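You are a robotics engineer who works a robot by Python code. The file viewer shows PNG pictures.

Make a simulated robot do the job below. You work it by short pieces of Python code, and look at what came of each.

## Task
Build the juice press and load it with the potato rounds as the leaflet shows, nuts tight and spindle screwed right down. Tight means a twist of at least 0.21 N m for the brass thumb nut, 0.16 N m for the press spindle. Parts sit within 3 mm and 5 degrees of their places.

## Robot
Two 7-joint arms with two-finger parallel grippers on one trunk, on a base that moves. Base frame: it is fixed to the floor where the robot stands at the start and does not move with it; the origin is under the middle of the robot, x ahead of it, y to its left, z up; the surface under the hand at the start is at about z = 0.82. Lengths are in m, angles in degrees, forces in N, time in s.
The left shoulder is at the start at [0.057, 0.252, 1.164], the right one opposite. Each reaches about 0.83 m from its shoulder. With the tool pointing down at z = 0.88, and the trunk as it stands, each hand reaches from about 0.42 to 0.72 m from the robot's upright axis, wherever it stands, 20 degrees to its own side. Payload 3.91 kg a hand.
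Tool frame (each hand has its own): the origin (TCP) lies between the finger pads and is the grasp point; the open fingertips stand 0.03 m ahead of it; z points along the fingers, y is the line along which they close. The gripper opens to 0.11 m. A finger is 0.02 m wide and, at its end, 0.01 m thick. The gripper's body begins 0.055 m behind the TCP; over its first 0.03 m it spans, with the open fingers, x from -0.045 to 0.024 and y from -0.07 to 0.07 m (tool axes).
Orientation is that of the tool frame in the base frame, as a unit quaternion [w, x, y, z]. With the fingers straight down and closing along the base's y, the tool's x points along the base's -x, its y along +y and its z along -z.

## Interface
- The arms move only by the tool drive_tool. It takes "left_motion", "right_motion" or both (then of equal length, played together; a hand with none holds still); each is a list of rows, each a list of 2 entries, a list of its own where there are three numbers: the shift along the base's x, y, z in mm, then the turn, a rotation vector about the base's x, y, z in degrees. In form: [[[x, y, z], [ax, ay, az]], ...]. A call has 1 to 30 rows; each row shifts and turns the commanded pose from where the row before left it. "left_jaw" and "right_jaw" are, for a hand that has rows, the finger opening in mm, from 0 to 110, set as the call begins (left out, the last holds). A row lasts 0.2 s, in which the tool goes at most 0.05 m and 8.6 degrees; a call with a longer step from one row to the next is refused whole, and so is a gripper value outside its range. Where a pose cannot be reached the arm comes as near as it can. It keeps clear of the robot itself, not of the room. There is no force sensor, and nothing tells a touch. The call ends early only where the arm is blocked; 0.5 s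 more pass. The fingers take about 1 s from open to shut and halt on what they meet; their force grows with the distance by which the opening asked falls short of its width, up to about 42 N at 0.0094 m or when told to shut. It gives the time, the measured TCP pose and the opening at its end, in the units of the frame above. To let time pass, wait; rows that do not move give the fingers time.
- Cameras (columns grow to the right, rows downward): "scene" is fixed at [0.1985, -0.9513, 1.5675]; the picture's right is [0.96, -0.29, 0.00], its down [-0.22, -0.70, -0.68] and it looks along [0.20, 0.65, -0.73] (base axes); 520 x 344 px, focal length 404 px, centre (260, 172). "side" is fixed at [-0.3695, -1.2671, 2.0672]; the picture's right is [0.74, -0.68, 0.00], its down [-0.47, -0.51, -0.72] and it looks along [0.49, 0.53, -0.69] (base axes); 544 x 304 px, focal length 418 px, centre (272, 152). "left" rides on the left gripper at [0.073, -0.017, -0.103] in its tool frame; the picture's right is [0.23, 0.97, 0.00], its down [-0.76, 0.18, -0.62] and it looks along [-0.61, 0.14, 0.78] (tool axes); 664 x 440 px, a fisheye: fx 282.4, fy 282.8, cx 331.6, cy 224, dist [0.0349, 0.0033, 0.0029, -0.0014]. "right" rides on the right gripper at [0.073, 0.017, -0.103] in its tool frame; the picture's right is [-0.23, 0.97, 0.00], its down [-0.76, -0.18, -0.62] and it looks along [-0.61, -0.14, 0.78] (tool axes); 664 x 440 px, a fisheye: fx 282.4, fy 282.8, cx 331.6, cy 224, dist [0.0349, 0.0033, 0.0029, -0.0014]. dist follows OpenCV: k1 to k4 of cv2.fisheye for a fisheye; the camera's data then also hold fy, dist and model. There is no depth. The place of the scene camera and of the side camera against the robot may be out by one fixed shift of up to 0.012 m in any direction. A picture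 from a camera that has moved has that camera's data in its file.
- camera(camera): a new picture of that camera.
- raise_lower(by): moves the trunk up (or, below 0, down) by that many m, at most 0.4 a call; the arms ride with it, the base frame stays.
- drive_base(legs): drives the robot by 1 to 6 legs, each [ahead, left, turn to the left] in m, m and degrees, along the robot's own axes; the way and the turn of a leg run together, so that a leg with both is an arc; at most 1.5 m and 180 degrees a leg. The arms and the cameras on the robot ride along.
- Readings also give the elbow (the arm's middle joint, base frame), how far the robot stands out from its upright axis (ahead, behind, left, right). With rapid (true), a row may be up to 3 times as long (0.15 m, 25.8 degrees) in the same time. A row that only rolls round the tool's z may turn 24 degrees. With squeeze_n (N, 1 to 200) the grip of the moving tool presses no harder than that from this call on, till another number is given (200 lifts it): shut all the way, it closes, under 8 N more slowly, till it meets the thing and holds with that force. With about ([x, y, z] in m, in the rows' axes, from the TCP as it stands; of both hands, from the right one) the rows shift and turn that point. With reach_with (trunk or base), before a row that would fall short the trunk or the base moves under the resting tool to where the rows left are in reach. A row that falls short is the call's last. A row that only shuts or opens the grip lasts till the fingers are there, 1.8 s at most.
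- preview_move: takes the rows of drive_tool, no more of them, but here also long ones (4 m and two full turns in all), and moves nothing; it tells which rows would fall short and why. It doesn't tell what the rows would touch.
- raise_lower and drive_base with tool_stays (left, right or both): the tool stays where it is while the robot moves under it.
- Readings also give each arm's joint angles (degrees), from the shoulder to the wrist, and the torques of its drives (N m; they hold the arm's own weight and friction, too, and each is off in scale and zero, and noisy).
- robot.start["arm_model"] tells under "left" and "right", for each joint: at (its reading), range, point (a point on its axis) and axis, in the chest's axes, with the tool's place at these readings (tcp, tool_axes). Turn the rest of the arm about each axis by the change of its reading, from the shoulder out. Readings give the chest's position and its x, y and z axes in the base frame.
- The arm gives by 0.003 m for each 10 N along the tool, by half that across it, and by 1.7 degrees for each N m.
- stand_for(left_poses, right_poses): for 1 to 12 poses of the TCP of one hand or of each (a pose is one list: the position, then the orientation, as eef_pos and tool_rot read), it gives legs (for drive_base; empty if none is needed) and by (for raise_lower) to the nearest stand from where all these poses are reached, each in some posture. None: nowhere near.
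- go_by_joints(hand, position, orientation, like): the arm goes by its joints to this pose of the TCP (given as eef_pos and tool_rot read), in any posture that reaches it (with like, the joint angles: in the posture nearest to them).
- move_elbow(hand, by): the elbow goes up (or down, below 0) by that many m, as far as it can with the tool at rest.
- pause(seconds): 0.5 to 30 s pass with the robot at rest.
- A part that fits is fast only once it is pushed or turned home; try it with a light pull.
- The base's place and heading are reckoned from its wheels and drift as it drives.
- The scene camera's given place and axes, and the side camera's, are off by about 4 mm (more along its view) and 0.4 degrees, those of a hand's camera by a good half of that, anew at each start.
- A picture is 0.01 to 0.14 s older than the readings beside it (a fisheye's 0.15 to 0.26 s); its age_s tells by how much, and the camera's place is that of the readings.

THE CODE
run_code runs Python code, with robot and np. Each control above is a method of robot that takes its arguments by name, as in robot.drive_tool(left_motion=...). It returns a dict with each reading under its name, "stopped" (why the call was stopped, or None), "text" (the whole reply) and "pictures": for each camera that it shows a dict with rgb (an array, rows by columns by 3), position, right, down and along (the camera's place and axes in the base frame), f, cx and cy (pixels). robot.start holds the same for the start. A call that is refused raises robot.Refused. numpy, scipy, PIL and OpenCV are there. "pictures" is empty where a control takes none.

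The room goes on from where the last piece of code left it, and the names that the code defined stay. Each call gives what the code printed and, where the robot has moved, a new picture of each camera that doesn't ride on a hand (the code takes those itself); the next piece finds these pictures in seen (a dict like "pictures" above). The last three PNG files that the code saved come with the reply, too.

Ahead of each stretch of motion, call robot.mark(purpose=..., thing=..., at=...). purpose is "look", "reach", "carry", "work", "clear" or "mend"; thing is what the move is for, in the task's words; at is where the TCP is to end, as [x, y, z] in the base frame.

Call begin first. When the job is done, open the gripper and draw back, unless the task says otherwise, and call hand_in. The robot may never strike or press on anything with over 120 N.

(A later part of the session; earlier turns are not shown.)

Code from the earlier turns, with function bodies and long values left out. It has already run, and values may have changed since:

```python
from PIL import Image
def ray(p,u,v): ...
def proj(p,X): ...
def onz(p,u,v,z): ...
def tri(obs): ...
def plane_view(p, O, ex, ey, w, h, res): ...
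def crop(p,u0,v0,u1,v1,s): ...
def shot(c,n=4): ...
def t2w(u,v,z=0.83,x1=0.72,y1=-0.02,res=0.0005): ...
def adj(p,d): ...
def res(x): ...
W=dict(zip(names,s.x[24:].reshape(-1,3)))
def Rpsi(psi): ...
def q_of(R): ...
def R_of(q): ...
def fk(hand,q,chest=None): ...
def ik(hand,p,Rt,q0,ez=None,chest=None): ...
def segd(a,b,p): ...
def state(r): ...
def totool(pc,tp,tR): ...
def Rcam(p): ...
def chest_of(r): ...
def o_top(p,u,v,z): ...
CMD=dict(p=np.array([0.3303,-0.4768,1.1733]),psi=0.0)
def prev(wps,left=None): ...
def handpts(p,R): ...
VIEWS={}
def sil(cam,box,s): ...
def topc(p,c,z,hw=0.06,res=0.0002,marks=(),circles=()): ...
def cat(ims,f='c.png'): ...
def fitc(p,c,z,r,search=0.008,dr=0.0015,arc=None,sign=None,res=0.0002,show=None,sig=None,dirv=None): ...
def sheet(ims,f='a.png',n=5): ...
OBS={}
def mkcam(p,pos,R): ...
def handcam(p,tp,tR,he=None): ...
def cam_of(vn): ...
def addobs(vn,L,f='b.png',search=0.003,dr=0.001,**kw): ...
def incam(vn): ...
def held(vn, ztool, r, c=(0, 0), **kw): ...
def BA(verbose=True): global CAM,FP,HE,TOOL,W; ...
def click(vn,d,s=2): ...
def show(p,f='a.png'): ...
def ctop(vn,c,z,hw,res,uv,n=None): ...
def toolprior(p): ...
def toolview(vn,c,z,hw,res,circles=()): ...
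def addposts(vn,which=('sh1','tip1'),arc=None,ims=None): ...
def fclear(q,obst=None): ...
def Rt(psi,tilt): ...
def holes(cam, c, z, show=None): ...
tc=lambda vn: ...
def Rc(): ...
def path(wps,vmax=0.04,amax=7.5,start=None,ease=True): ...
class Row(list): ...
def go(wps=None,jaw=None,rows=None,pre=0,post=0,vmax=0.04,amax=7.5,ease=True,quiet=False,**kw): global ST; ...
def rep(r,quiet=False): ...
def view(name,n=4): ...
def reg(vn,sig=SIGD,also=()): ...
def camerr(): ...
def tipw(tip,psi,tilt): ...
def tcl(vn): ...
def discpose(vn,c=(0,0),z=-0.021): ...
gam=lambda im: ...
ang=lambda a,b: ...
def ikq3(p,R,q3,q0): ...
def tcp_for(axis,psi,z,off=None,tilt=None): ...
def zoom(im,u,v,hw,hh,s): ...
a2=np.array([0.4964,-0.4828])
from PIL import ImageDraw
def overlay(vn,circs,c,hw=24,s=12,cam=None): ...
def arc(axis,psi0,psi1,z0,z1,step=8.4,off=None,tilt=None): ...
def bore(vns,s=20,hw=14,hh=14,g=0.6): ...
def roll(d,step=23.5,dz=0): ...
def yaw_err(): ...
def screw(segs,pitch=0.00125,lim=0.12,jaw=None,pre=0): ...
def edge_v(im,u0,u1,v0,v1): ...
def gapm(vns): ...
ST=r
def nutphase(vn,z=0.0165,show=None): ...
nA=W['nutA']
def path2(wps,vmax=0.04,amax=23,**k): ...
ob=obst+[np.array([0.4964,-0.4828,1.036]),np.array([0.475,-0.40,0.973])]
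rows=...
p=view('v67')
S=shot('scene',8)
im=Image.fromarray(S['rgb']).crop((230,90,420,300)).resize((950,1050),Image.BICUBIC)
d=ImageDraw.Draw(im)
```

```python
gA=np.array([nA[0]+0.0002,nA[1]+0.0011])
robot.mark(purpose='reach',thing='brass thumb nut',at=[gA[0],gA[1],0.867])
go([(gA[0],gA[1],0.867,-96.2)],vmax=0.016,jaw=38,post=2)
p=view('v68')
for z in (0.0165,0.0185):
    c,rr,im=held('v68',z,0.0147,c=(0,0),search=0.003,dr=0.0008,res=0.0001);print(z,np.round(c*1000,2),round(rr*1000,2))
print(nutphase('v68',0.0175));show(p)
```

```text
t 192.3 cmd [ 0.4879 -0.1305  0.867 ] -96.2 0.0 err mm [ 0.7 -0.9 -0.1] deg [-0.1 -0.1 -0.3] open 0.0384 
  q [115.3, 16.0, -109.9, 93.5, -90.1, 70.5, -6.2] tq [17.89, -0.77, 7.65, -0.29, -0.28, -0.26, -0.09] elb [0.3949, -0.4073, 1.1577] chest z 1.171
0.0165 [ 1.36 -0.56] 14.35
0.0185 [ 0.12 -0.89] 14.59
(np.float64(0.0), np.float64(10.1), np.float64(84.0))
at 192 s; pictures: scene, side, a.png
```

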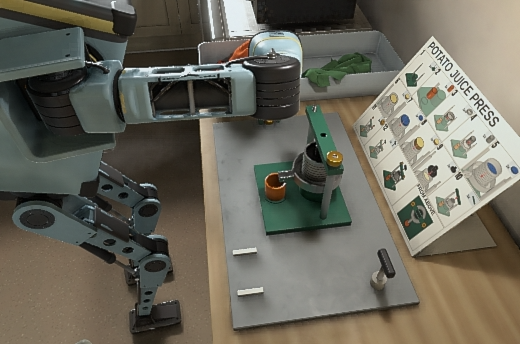

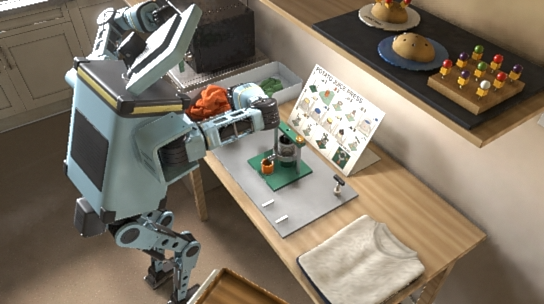

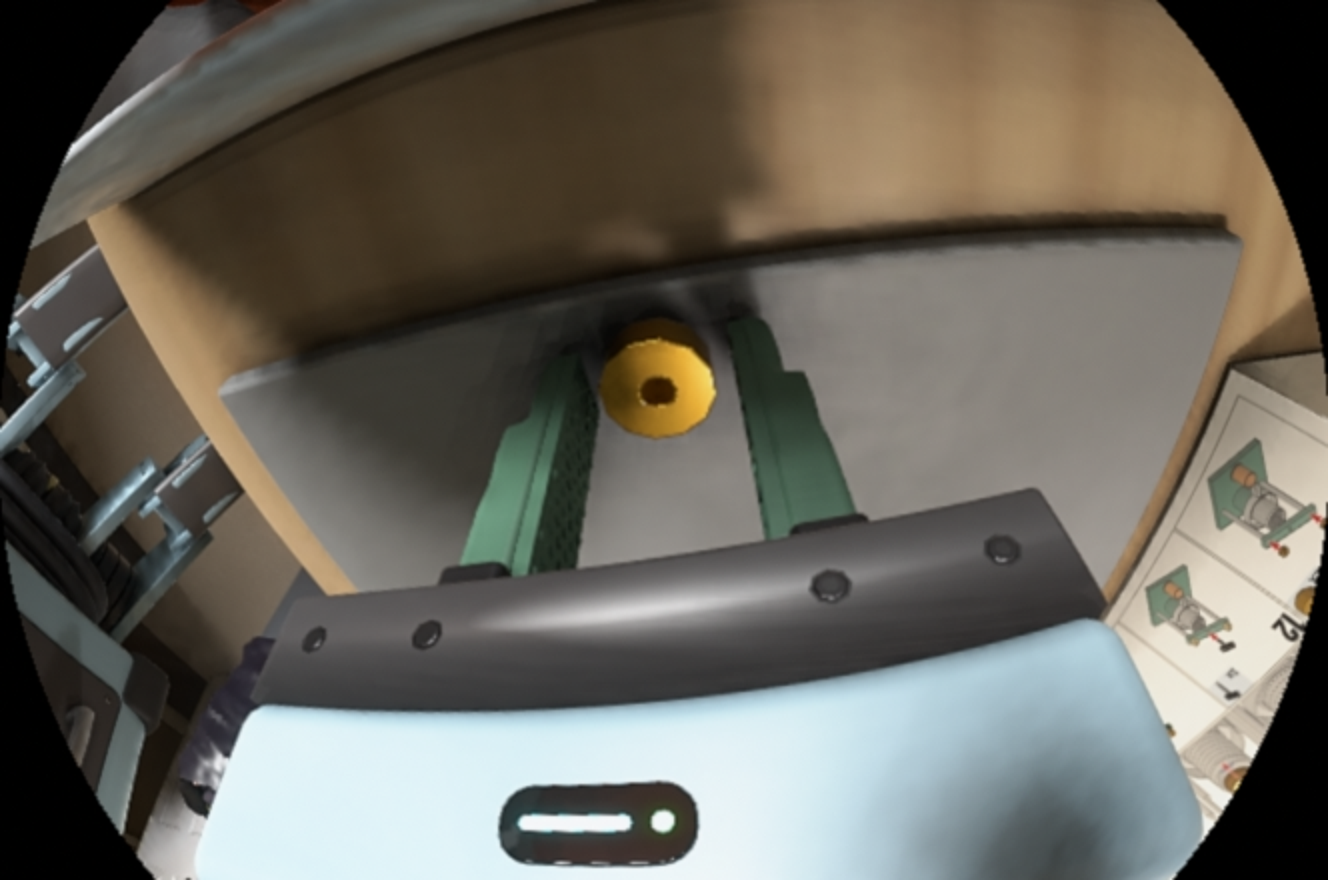

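```python
a1=np.array([0.5212,-0.3294])
go(rows=[],jaw=23,pre=3)
robot.mark(purpose='carry',thing='brass thumb nut',at=[a1[0],a1[1],1.082])
rows=path([(gA[0],gA[1],0.91,-90),(0.492,-0.16,1.03,-50),(0.505,-0.24,1.095,-10),(a1[0],a1[1]+0.008,1.095,28),(a1[0],a1[1],1.082,35)],vmax=0.03,amax=7.7)
print(len(rows),robot.preview_move(right_motion=[list(x) for x in rows])['text'])
if ST['right_opening']>0.027:
    go(rows=rows,post=2)
    p=view('v69');show(p)
```

```text
t 193.3 cmd [ 0.4879 -0.1305  0.867 ] -96.2 0.0 err mm [-1.4 -0.4 -0.5] deg [-0.1 -0.1 -0.3] open 0.0283 
  q [115.3, 16.0, -109.9, 93.7, -90.2, 70.5, -6.1] tq [18.23, -0.23, 7.52, -0.35, -0.33, -0.27, -0.07] elb [0.3949, -0.4073, 1.1577] chest z 1.1709
19 every row is in reach
t 197.6 cmd [ 0.5212 -0.3294  1.082 ] 35.0 0.0 err mm [-0.5 -0.3 -0.6] deg [ 0.   0.  -0.1] open 0.0283 
  q [127.6, 45.1, -90.3, 97.9, -79.2, 97.9, -161.4] tq [17.38, -2.1, 7.81, -1.58, -0.24, -0.13, -0.05] elb [0.3141, -0.5566, 1.2253] chest z 1.1724
at 198 s; pictures: scene, side, a.png
```

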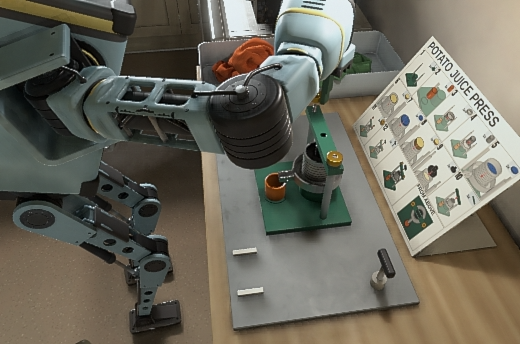

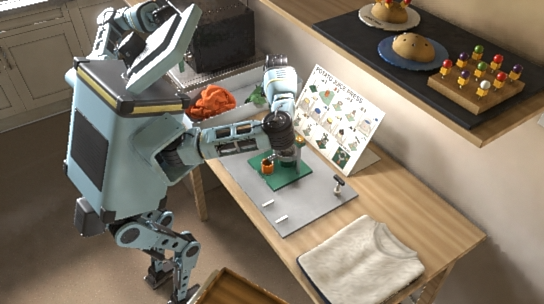

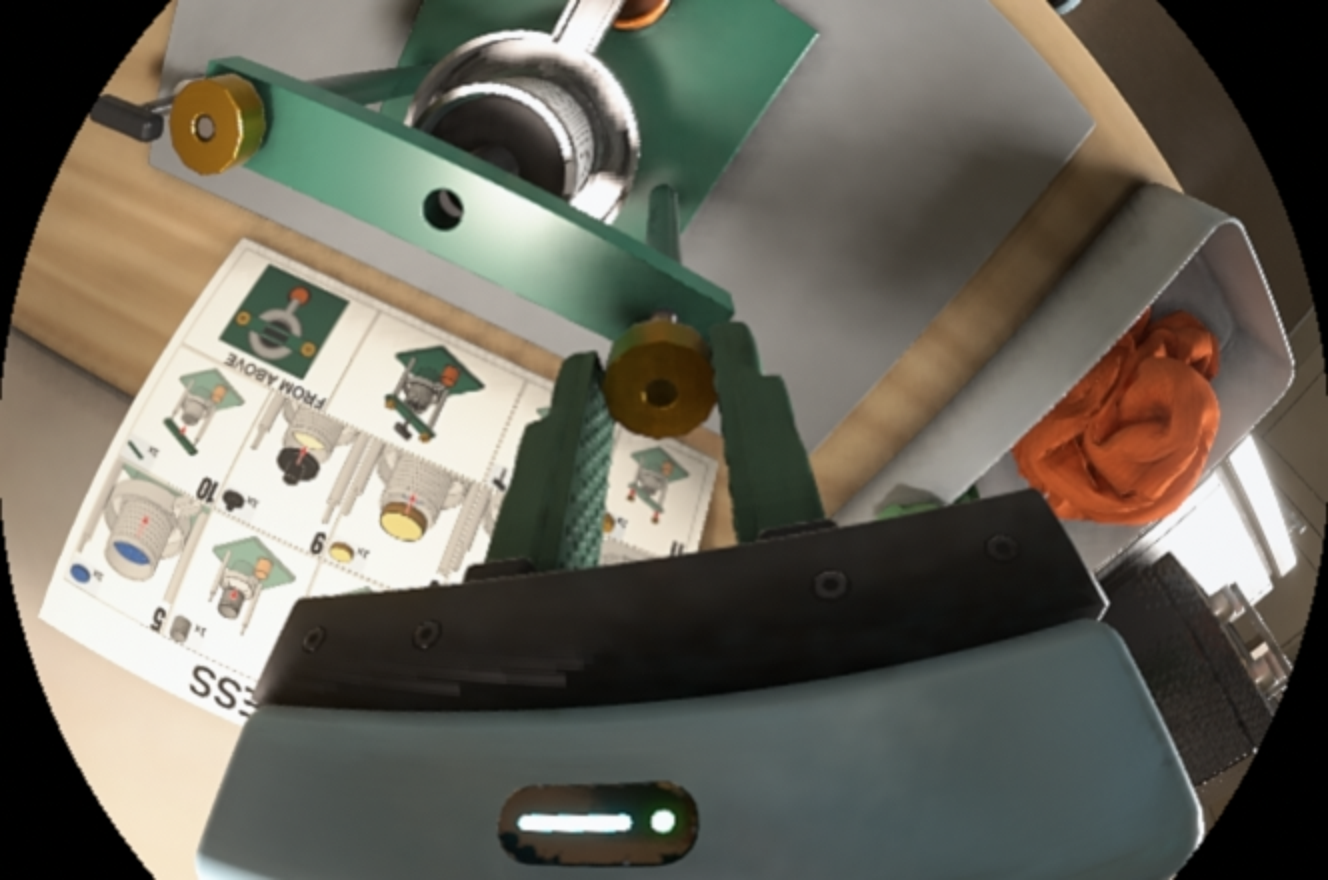

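```python
vn='v69'
ims=addobs(vn,['bh'],f=None)
c=cam_of(vn)
X,rr=fitc(c,W['tip2'],1.035,0.0147,search=0.003,dr=0.0008,show=ims,res=0.0001);print('nutB top',X,rr)
ims=addposts(vn,('tip2',),ims=ims)
A=np.hstack([zoom(p['rgb'],408,18,16,16,14),zoom(p['rgb'],546,62,16,16,14),zoom(p['rgb'],331,165,16,16,14)])
Image.fromarray(A).save('b.png');cat(ims)
for n in ('bNL','matNL','matFR' if 'matFR' in W else 'matFL'): print(n,proj(c,W[n]))
for z in (0.0165,0.0185):
    cc,rr,im=held(vn,z,0.0147,c=(0,0),search=0.003,dr=0.0008,res=0.0001);print(z,np.round(cc*1000,2),round(rr*1000,2))
```

```text
bh [ 0.5092 -0.4046  1.0193] [-0.1  0.7] 6.33
nutB top [ 0.4972 -0.4824  1.035 ] 0.014685061364830986
tip2 [ 0.4972 -0.4825  1.0345] [1.1 0.4] 3.09
bNL [407.2837  15.5811]
matNL [546.1638  61.1867]
matFL [395.3919 235.1299]
0.0165 [0.71 0.09] 14.27
0.0185 [-0.54 -0.23] 14.51
at 198 s; pictures: b.png, c.png
```

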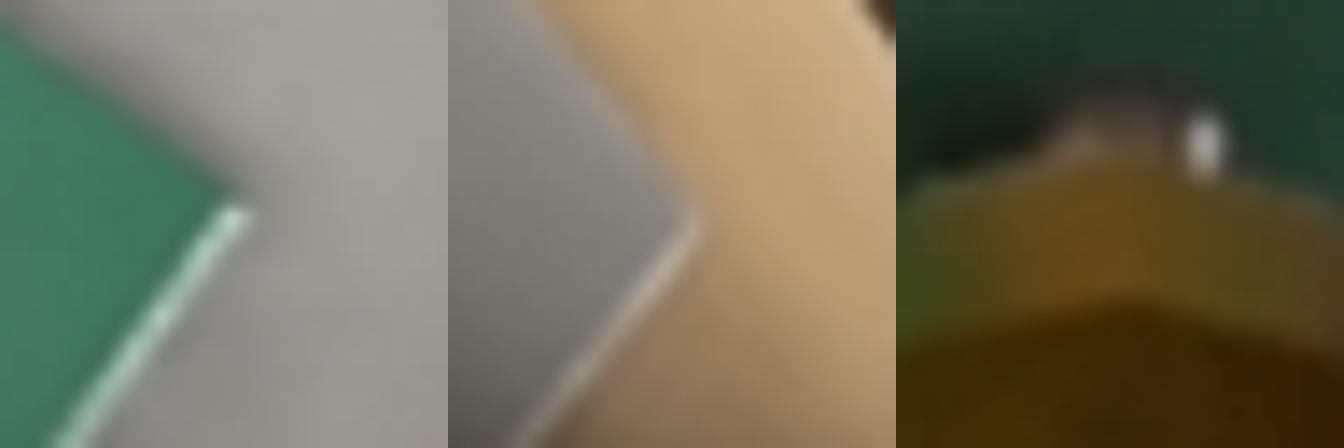

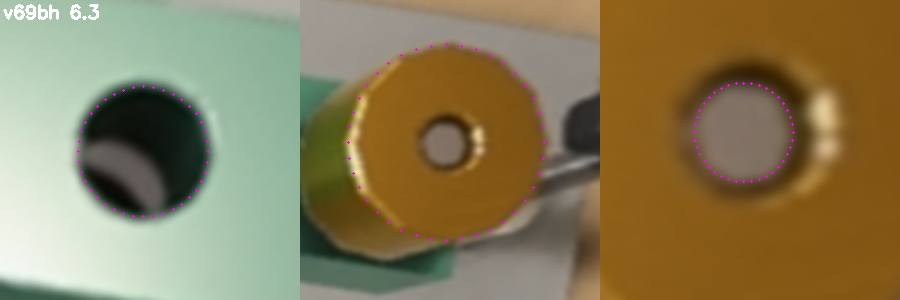

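```python
OBS[vn,'bNL']=np.array([409.3,16.3]);OBS[vn,'matNL']=np.array([547.5,61.2])
reg(vn)
tp,tR=TOOL[vn]
nut=tp+tR.apply([-0.0006,-0.0002,0.0187]);nb_=tp+tR.apply([-0.0006,-0.0002,0.0347])
print('nut top',nut,'bottom',nb_,'tip1',W['tip1'],'tip2',W['tip2'],'bh',W['bh'],'mirror',2*W['bh']-W['tip2'])
t=W['tip1']
Image.fromarray(overlay(vn,[(t[0],t[1],1.0193,0.004,'red'),(t[0],t[1],1.0193,0.0055,'yellow')],np.array([t[0],t[1],1.0193]),hw=16,s=24)).save('b.png')
```

```text
HE [ 2.    1.29  0.64 -0.04 -0.04 -0.08] +- [0.25 0.16 1.12 0.04 0.05 0.05] finger [ 9.6 29.2  0.7] [0.1 1.2 0.2] base [0.25 0.16 0.01] cost 138.4 281
v69 [-0.04 -0.69 -0.24 -0.09 -0.04 -0.01] rms 0.38 [('bNL', [-0.9, -0.3])]
v69 tool-cmd [-0.7 -1.  -1.1] [-0.05  0.02 -0.03]
nut top [ 0.5211 -0.3302  1.0622] bottom [ 0.5211 -0.3302  1.0462] tip1 [ 0.5213 -0.3295  1.035 ] tip2 [ 0.4967 -0.4829  1.0353] bh [ 0.5092 -0.4055  1.0189] mirror [ 0.5218 -0.3282  1.0026]
at 198 s; pictures: b.png
```

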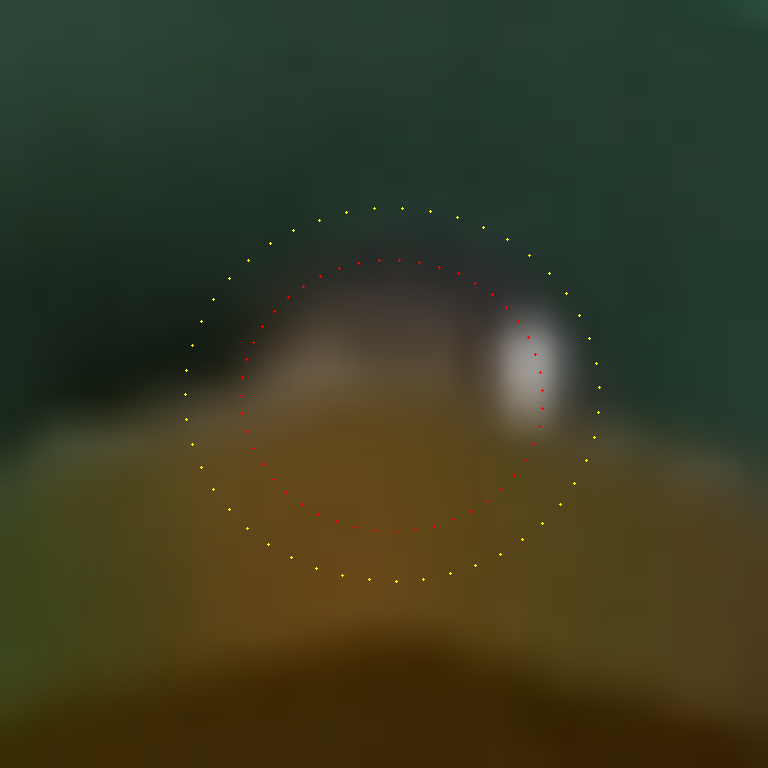

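```python
a1=np.array([0.5211,-0.3286])
robot.mark(purpose='carry',thing='brass thumb nut',at=[a1[0],a1[1],1.0575])
T0=ST['right_joint torques'][0]
go([(a1[0],a1[1],1.076,35),(a1[0],a1[1],1.0655,35)],vmax=0.005)
ez=state(ST)[0][2]-CMD['p'][2]
if T0-ST['right_joint torques'][0]<2.0 and ez<0.003:
    go([(a1[0],a1[1],1.0575,35)],vmax=0.003,post=1)
p=view('v70');Image.fromarray(np.hstack([zoom(VIEWS[v]['rgb'],331,180,45,50,8) for v in ('v69','v70')])).save('b.png')
```

```text
t 198.9 cmd [ 0.5211 -0.3286  1.0655] 35.0 0.0 err mm [-0.7 -1.6  0.2] deg [ 0.1  0.  -0.1] open 0.0283 
  q [125.9, 45.3, -90.8, 98.8, -80.5, 96.3, -161.0] tq [17.03, -1.71, 7.99, -1.35, -0.19, -0.24, -0.12] elb [0.3174, -0.5607, 1.2142] chest z 1.1724
t 200.0 cmd [ 0.5211 -0.3286  1.0575] 35.0 0.0 err mm [ 0.5 -1.3  1.6] deg [ 0.1 -0.1 -0.1] open 0.0283 
  q [125.2, 45.5, -90.9, 99.1, -81.1, 95.7, -161.0] tq [15.52, -1.87, 6.91, -0.22, 0.11, -0.01, -0.03] elb [0.3198, -0.5553, 1.2148] chest z 1.1725
at 200 s; pictures: scene, side, b.png
```

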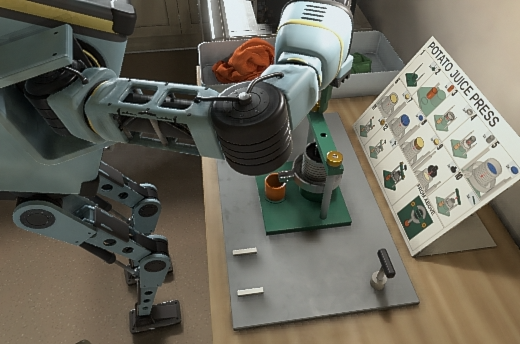

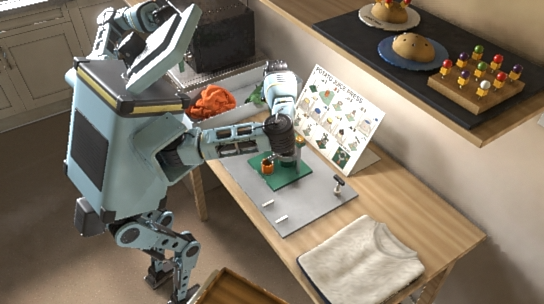

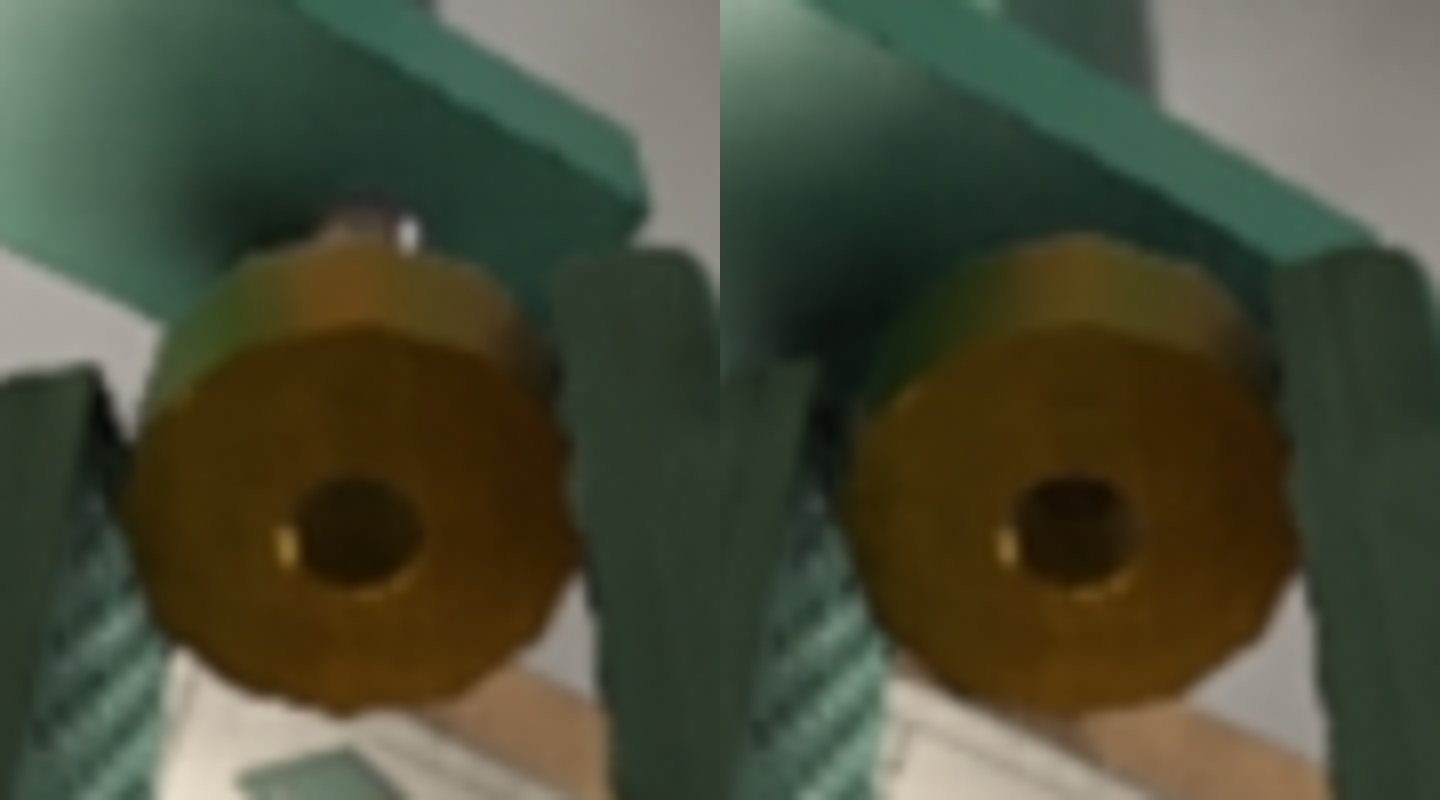

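```python
print(ST["right joints allow a turn about the tool's z of"])
pv=robot.preview_move(right_motion=roll(-330))['text'];print(pv)
ST_=330 if pv.startswith('every') else 300
robot.mark(purpose='work',thing='brass thumb nut',at=[a1[0],a1[1],1.0563])
hit=screw([ST_],pitch=0.00125)
robot.mark(purpose='reach',thing='brass thumb nut',at=[a1[0],a1[1],1.0563])
if not hit:
    go(rows=roll(ST_),jaw=39,pre=2,post=1)
    p=view('v71');print(nutphase('v71',0.0175),np.round(held('v71',0.0175,0.0147,c=(0,0),search=0.003,dr=0.0008,res=0.0001)[0]*1000,2))
    Image.fromarray(np.hstack([zoom(VIEWS[v]['rgb'],331,180,45,50,8) for v in ('v70','v71')])).save('b.png')
```

```text
[340.0, -10.0]
every row is in reach
t 203.7 psi -295.0 T7 -0.04 yaw err -0.32 open 0.0283 err [-1.4  0.2  0.8] tq [14.33, -2.72, 5.66, -0.52, 0.17, -0.13] q7 166.5
t 208.0 cmd [ 0.5211 -0.3286  1.0564] 35.0 0.0 err mm [-1.  -0.5 -1.2] deg [ 0.  -0.1  0.2] open 0.0395 
  q [125.3, 45.6, -91.5, 99.2, -81.2, 95.1, -161.3] tq [17.06, -1.27, 8.05, -1.32, -0.16, -0.13, -0.12] elb [0.3142, -0.5603, 1.2152] chest z 1.1724
(np.float64(-0.5), np.float64(40.5), np.float64(95.9)) [-1.41 -0.91]
at 208 s; pictures: scene, side, b.png
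```

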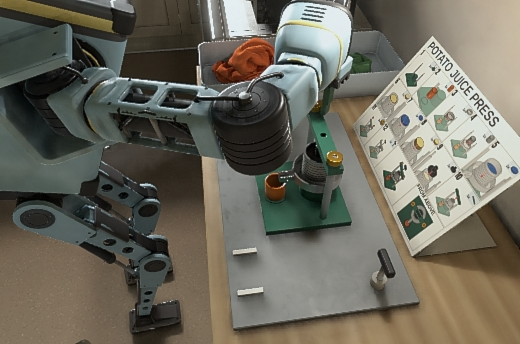

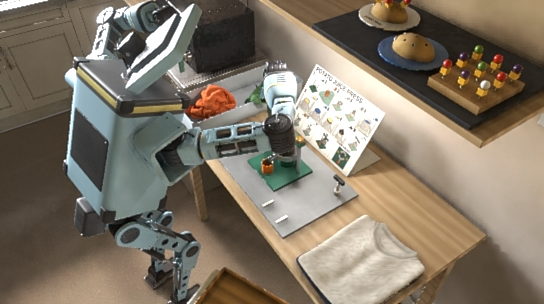

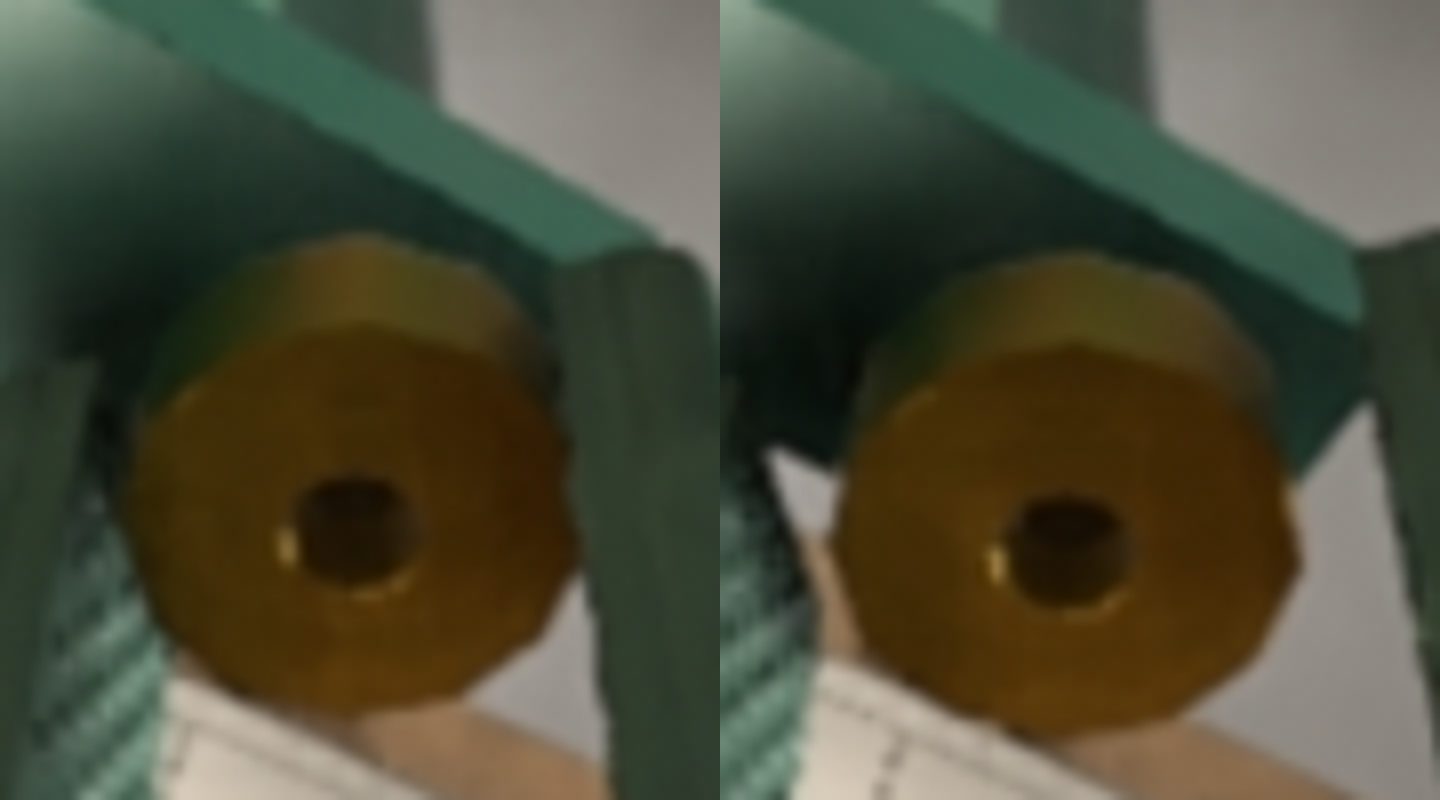

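```python
for k in range(2):
    robot.mark(purpose='work',thing='brass thumb nut',at=(CMD['p']-[0,0,0.0011]).tolist())
    hit=screw([330],pitch=0.00125,jaw=25,pre=3)
    if hit: break
    robot.mark(purpose='reach',thing='brass thumb nut',at=CMD['p'].tolist())
    go(rows=roll(330),jaw=39,pre=2,post=1 if k==1 else 0,quiet=k==0)
p=view('v72');print(nutphase('v72',0.0165),np.round(held('v72',0.0165,0.0147,c=(0,0),search=0.003,dr=0.0008,res=0.0001)[0]*1000,2))
Image.fromarray(np.hstack([zoom(VIEWS[v]['rgb'],331,180,45,50,8) for v in ('v71','v72')])).save('b.png')
```

```text
t 212.2 psi -295.0 T7 -0.03 yaw err -0.07 open 0.0288 err [-0.5 -1.1 -0.6] tq [14.38, -3.22, 6.34, -1.55, 0.3, 0.12] q7 166.3
t 220.6 psi -295.0 T7 -0.03 yaw err -0.32 open 0.0286 err [ 0.  -0.3 -0.3] tq [15.3, -2.8, 6.35, -0.96, 0.18, 0.0] q7 166.6
t 224.6 cmd [ 0.5211 -0.3286  1.0541] 35.0 0.0 err mm [-1.4 -0.3 -0.9] deg [0.3 0.1 0.2] open 0.0385 
  q [125.3, 45.8, -91.5, 99.4, -81.1, 94.9, -161.2] tq [16.8, -1.32, 7.81, -1.24, -0.29, -0.14, -0.05] elb [0.3173, -0.5602, 1.2127] chest z 1.1712
(np.float64(3.5), np.float64(34.5), np.float64(111.9)) [-1.05 -0.85]
at 225 s; pictures: scene, side, b.png
```

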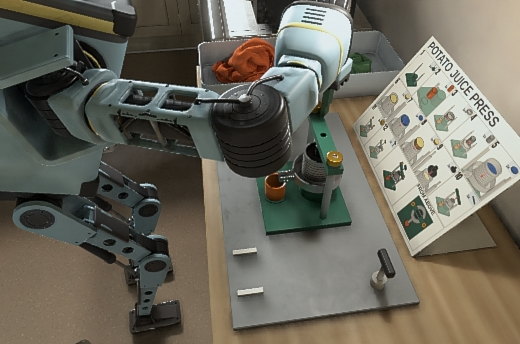

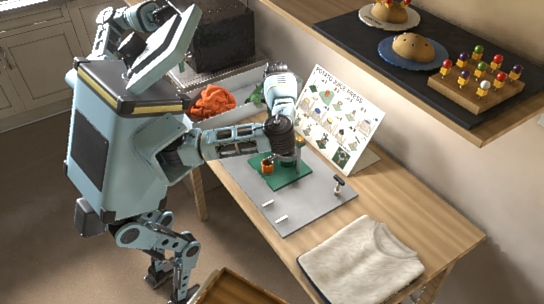

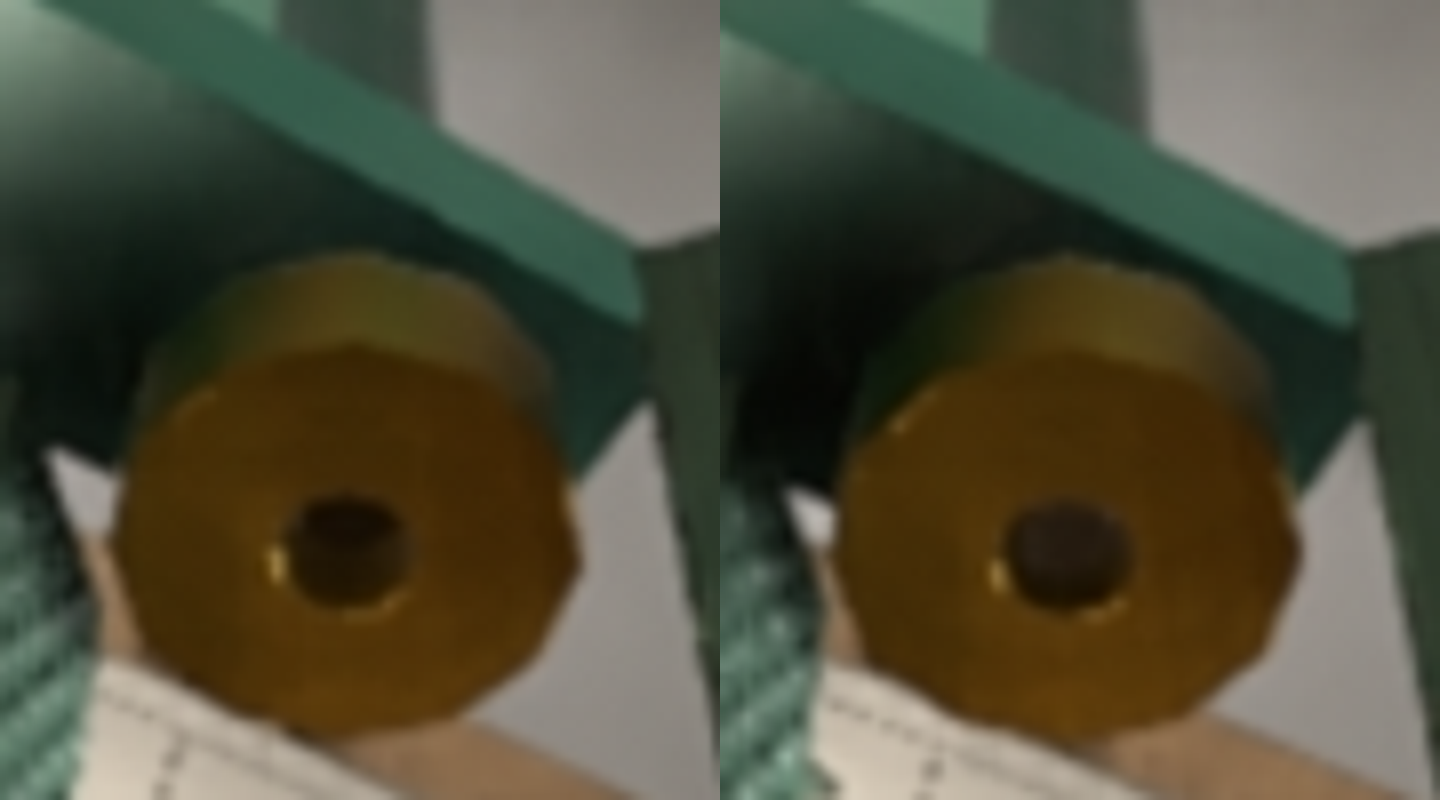

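```python
robot.mark(purpose='work',thing='brass thumb nut',at=(CMD['p']-[0,0,0.0011]).tolist())
hit=screw([330],pitch=0.00125,jaw=25,pre=3)
p=view('v73a');print(nutphase('v73a',0.0165))
if not hit:
    robot.mark(purpose='reach',thing='brass thumb nut',at=(CMD['p']+[0,0,0.0006]).tolist())
    go(rows=roll(330,dz=0.0006),jaw=39,pre=2,post=1)
p=view('v73');print(nutphase('v73',0.0165),np.round(held('v73',0.0165,0.0147,c=(0,0),search=0.003,dr=0.0008,res=0.0001)[0]*1000,2))
Image.fromarray(np.hstack([zoom(VIEWS[v]['rgb'],331,180,45,50,8) for v in ('v63','v73')])).save('b.png')
```

```text
t 228.9 psi -295.0 T7 -0.08 yaw err -0.07 open 0.0287 err [-1.3 -0.6 -1.8] tq [16.05, -4.08, 7.61, -1.34, 0.38, -0.41] q7 166.4
(np.float64(-0.5), np.float64(21.2), np.float64(96.7))
t 233.0 cmd [ 0.5211 -0.3286  1.0535] 35.0 0.0 err mm [-1.4 -0.2 -2.4] deg [0.1 0.  0.4] open 0.0388 
  q [125.1, 45.7, -91.4, 99.4, -81.3, 95.0, -161.3] tq [16.62, -2.0, 7.83, -1.36, -0.3, -0.17, -0.08] elb [0.3149, -0.5584, 1.2098] chest z 1.17
(np.float64(0.5), np.float64(26.0), np.float64(74.6)) [-1.03 -0.81]
at 233 s; pictures: scene, side, b.png
```

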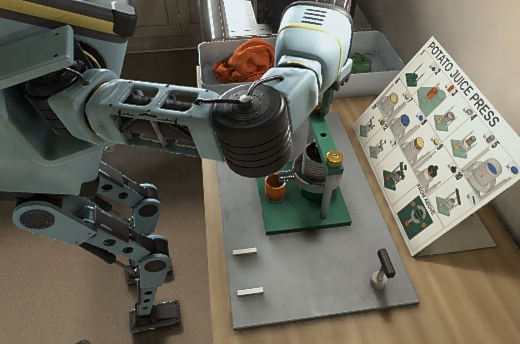

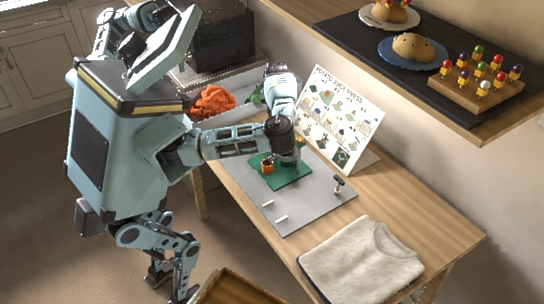

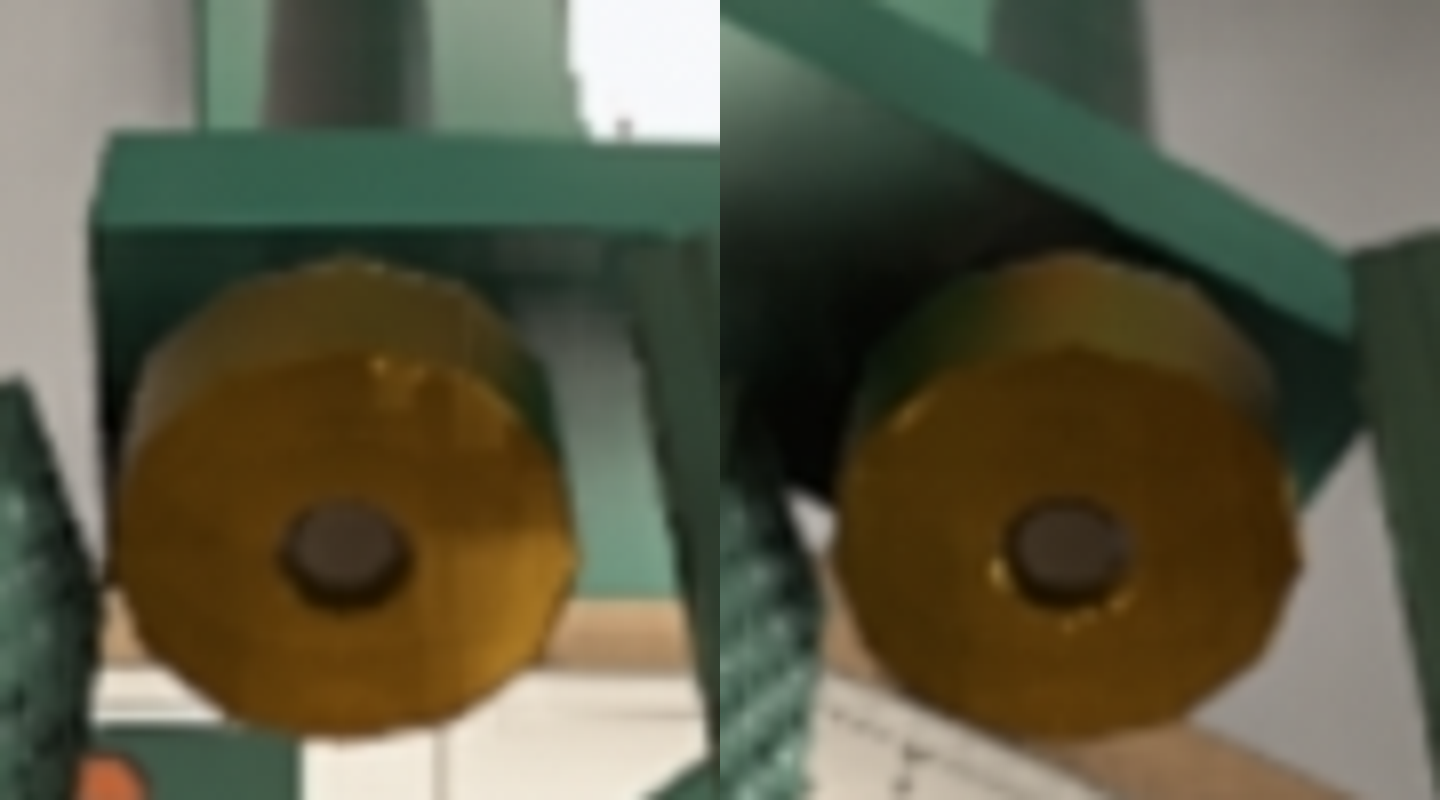

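```python
robot.mark(purpose='work',thing='brass thumb nut',at=CMD['p'].tolist())
hit=screw([94,23,16,16,16,16,23,23,23,23,23],pitch=0.0,jaw=24,pre=3,lim=0.07)
p=view('v74');print(nutphase('v74',0.0165));show(p)
```

```text
t 235.3 psi -59.0 T7 -0.11 yaw err -0.23 open 0.0286 err [-1.2 -0.2 -2.7] tq [16.55, -2.0, 7.58, -1.03, -0.13, -0.06] q7 -67.2
t 236.0 psi -82.0 T7 -0.09 yaw err 0.03 open 0.0286 err [-1.2 -0.2 -2.8] tq [16.37, -1.91, 7.98, -0.64, 0.24, -0.07] q7 -44.5
t 236.6 psi -98.0 T7 0.14 yaw err 0.3 open 0.0287 err [ 0.  -1.  -2.5] tq [16.71, -2.01, 7.53, -0.77, 0.26, 0.04] q7 -28.7
(np.float64(0.0), np.float64(38.4), np.float64(97.9))
at 237 s; pictures: scene, side, a.png
```

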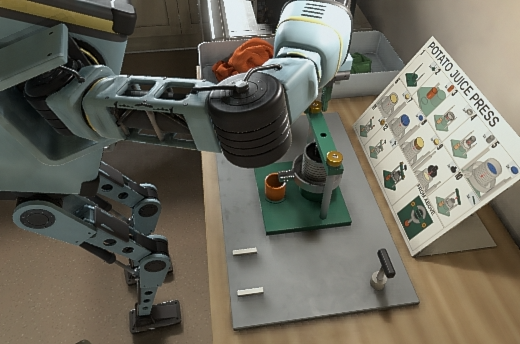

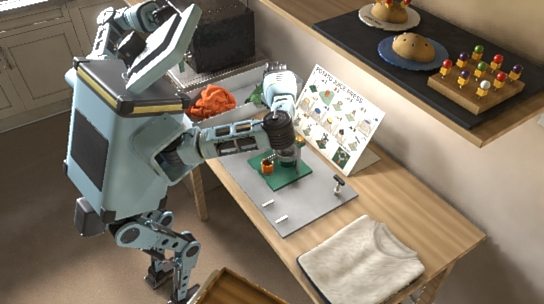

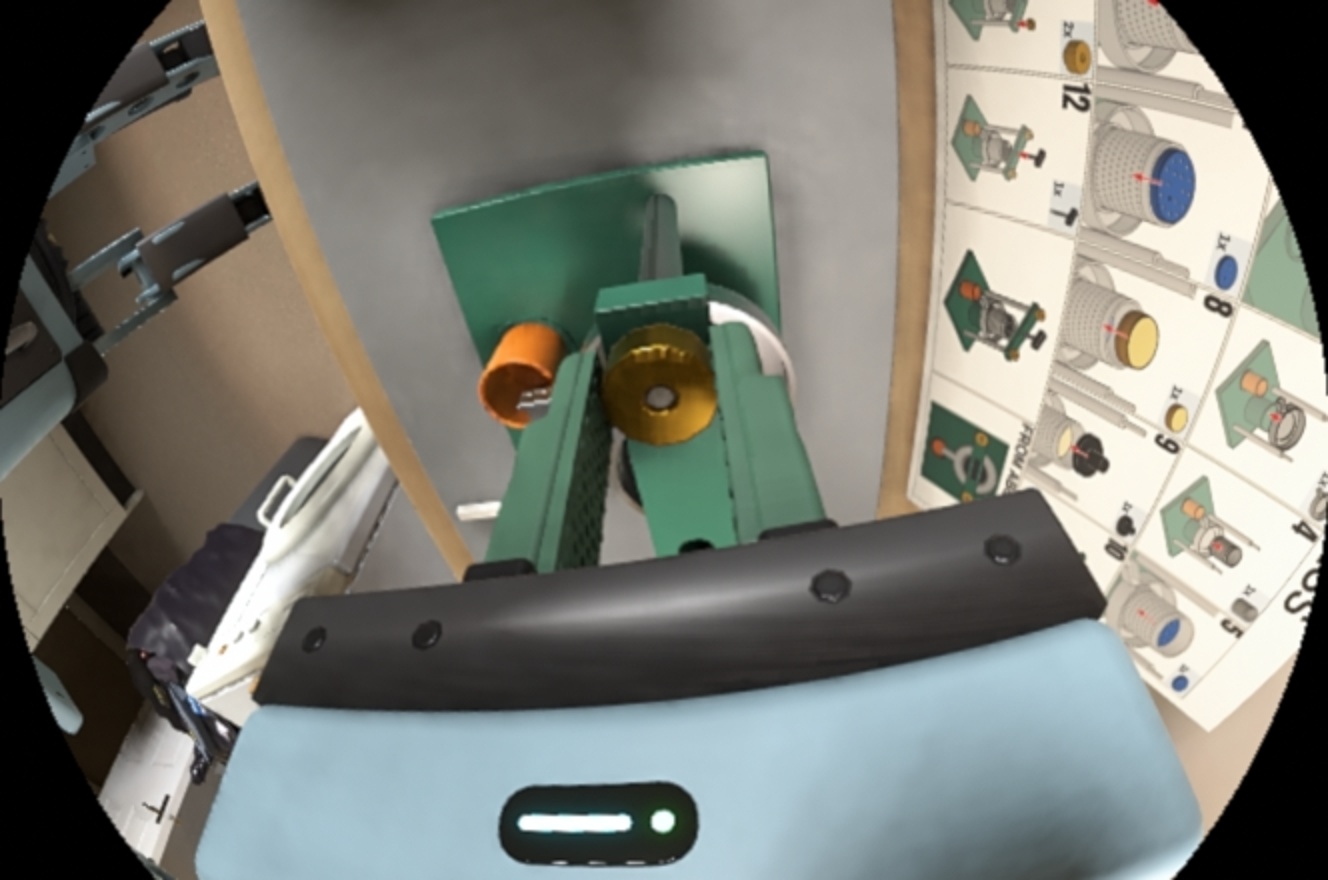

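```python
hit=screw([7,4,4,4,4,4],pitch=0.0,lim=0.27,jaw=0,pre=2)
p=view('v75');print(nutphase('v75',0.0165))
```

```text
t 237.8 psi -105.0 T7 0.27 yaw err 0.62 open 0.0283 err [ 0.1 -0.8 -2.6] tq [16.69, -1.58, 7.63, -0.94, 0.3, -0.03] q7 -22.1
t 238.3 psi -109.0 T7 0.34 yaw err 1.18 open 0.0283 err [ 0.2 -0.6 -2.5] tq [17.46, -2.04, 7.97, -1.27, 0.28, 0.13] q7 -18.6
(np.float64(2.5), np.float64(41.8), np.float64(95.3))
at 238 s; pictures: scene, side
```

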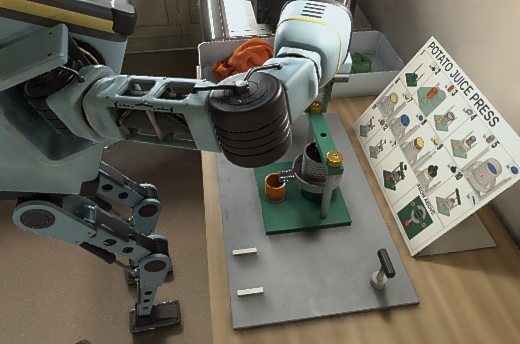

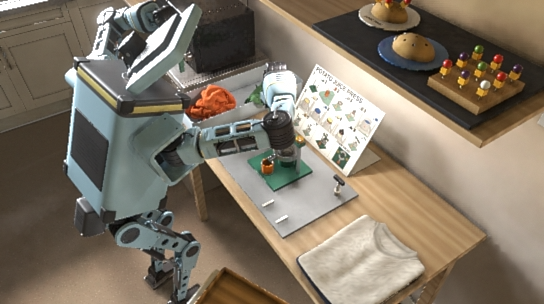

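```python
print(W['spin'])
ims=[];sp=np.array([0.542,-0.655,0.885])
for vn in ('v49','v55','v57','v63','v69'):
    cm=cam_of(vn);u,v=np.round(proj(cm,sp)).astype(int);print(vn,u,v,np.round(cm['position'],3))
for vn in VIEWS:
    try:
        cm=cam_of(vn);u,v=proj(cm,sp);d=np.linalg.norm(sp-cm['position'])
        if 20<u<640 and 10<v<260: print(vn,round(u),round(v),round(d,3),vn in CAM,np.round(cm['position'],3))
    except Exception as e: pass
```

```text
[ 0.541  -0.6539  0.9131]
v49 191 147 [ 0.398 -0.472  1.168]
v55 486 115 [ 0.587 -0.442  1.146]
v57 191 177 [ 0.42  -0.471  1.158]
v63 189 178 [ 0.419 -0.471  1.155]
v69 76 56 [ 0.449 -0.358  1.183]
v1 331 126 0.354 True [ 0.569 -0.545  1.22 ]
r0 221 242 0.571 True [ 0.244 -0.364  1.276]
r1 259 231 0.525 True [ 0.254 -0.453  1.274]
l1 42 163 0.648 True [ 0.298 -0.164  1.23 ]
v2 325 242 0.218 True [ 0.602 -0.522  1.047]
v9 377 251 0.447 True [ 0.59  -0.343  1.202]
v14 440 241 0.247 True [ 0.433 -0.514  1.055]
v28 573 51 0.213 True [ 0.663 -0.562  1.034]
v34 514 239 0.369 True [ 0.57  -0.36   1.105]
v35 494 211 0.407 True [ 0.571 -0.36   1.163]
v40 415 256 0.434 True [ 0.538 -0.335  1.178]
v41 637 198 0.301 True [ 0.332 -0.485  1.017]
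v43 414 256 0.432 True [ 0.539 -0.336  1.177]
v48 191 146 0.366 True [ 0.398 -0.472  1.168]
v49 191 147 0.367 False [ 0.398 -0.472  1.168]
v50 189 151 0.359 False [ 0.398 -0.473  1.158]
v51 188 152 0.356 False [ 0.398 -0.473  1.155]
v52 186 155 0.354 False [ 0.398 -0.472  1.151]
v53 186 156 0.352 False [ 0.397 -0.473  1.148]
v54 185 157 0.35 False [ 0.397 -0.472  1.146]
v55 486 115 0.34 False [ 0.587 -0.442  1.146]
v57 191 177 0.351 True [ 0.42  -0.471  1.158]
v58 177 16 0.308 False [ 0.448 -0.543  1.156]
v59 191 178 0.35 True [ 0.419 -0.471  1.156]
v60 176 15 0.307 False [ 0.448 -0.544  1.155]
v61 189 178 0.348 False [ 0.42  -0.472  1.155]
v62 176 17 0.306 False [ 0.447 -0.543  1.154]
v63 189 178 0.349 False [ 0.419 -0.471  1.155]
v64 176 16 0.306 False [ 0.448 -0.543  1.154]
v69 76 56 0.431 True [ 0.449 -0.358  1.183]
v70 62 59 0.416 False [ 0.449 -0.358  1.161]
v71 61 58 0.414 False [ 0.448 -0.358  1.157]
v72 57 59 0.412 False [ 0.449 -0.358  1.155]
v73 57 59 0.412 False [ 0.449 -0.357  1.154]
at 238 s; pictures: none, as the robot has not moved
```

```python
def wire(vn,segs,c,hw=36,s=6,g=0.6):
    cm=cam_of(vn);u,v=np.round(proj(cm,c)).astype(int)
    im=Image.fromarray((((VIEWS[vn]['rgb']/255.)**g)*255).astype(np.uint8)).crop((u-hw,v-hw,u+hw,v+hw)).resize((2*hw*s,2*hw*s),Image.BICUBIC)
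    d=ImageDraw.Draw(im)
    for P,col in segs:
        for q in proj(cm,np.array(P)):
            X=(q[0]-(u-hw)+0.5)*s;Y=(q[1]-(v-hw)+0.5)*s;d.ellipse((X-.8,Y-.8,X+.8,Y+.8),fill=col)
    d.text((4,4),'%s %d %d'%(vn,u-hw,v-hw),fill='white')
    return np.array(im)
def ring(c,z,r,n=32):
    t=np.linspace(0,2*np.pi,n,endpoint=False);return np.c_[c[0]+r*np.cos(t),c[1]+r*np.sin(t),z+0*t]
def rect(c,z,L,w,ang,n=14):
    e=np.array([np.cos(np.radians(ang)),np.sin(np.radians(ang))]);f=np.array([-e[1],e[0]])
    P=[c[:2]+e*L/2*t+f*w/2*s_ for t in np.linspace(-1,1,n) for s_ in (-1,1)]+[c[:2]+e*L/2*s_ for s_ in (-1,1)]
    return np.c_[np.array(P),np.full(len(P),z)]
def spinview(c,zt_,L,w,h,ang,zh,rh,vns=('v1','v2','v14','v28','v34','v48'),hw=40,s=6):
    segs=[(rect(c,zt_,L,w,ang),'red'),(rect(c,zt_-h,L,w,ang),'orange'),(ring(c,zh,rh),'cyan'),(ring(c,0.829,rh),'blue'),(ring(c,zh,0.005,12),'yellow')]
    ims=[wire(vn,segs,np.array([c[0],c[1],0.885]),hw=hw,s=s) for vn in vns]
    Image.fromarray(np.vstack([np.hstack(ims[:3]),np.hstack(ims[3:])])).save('b.png')
spinview(np.array([0.541,-0.654]),0.916,0.064,0.016,0.016,80.8,0.86,0.014)
```

```text
at 238 s; pictures: b.png
```

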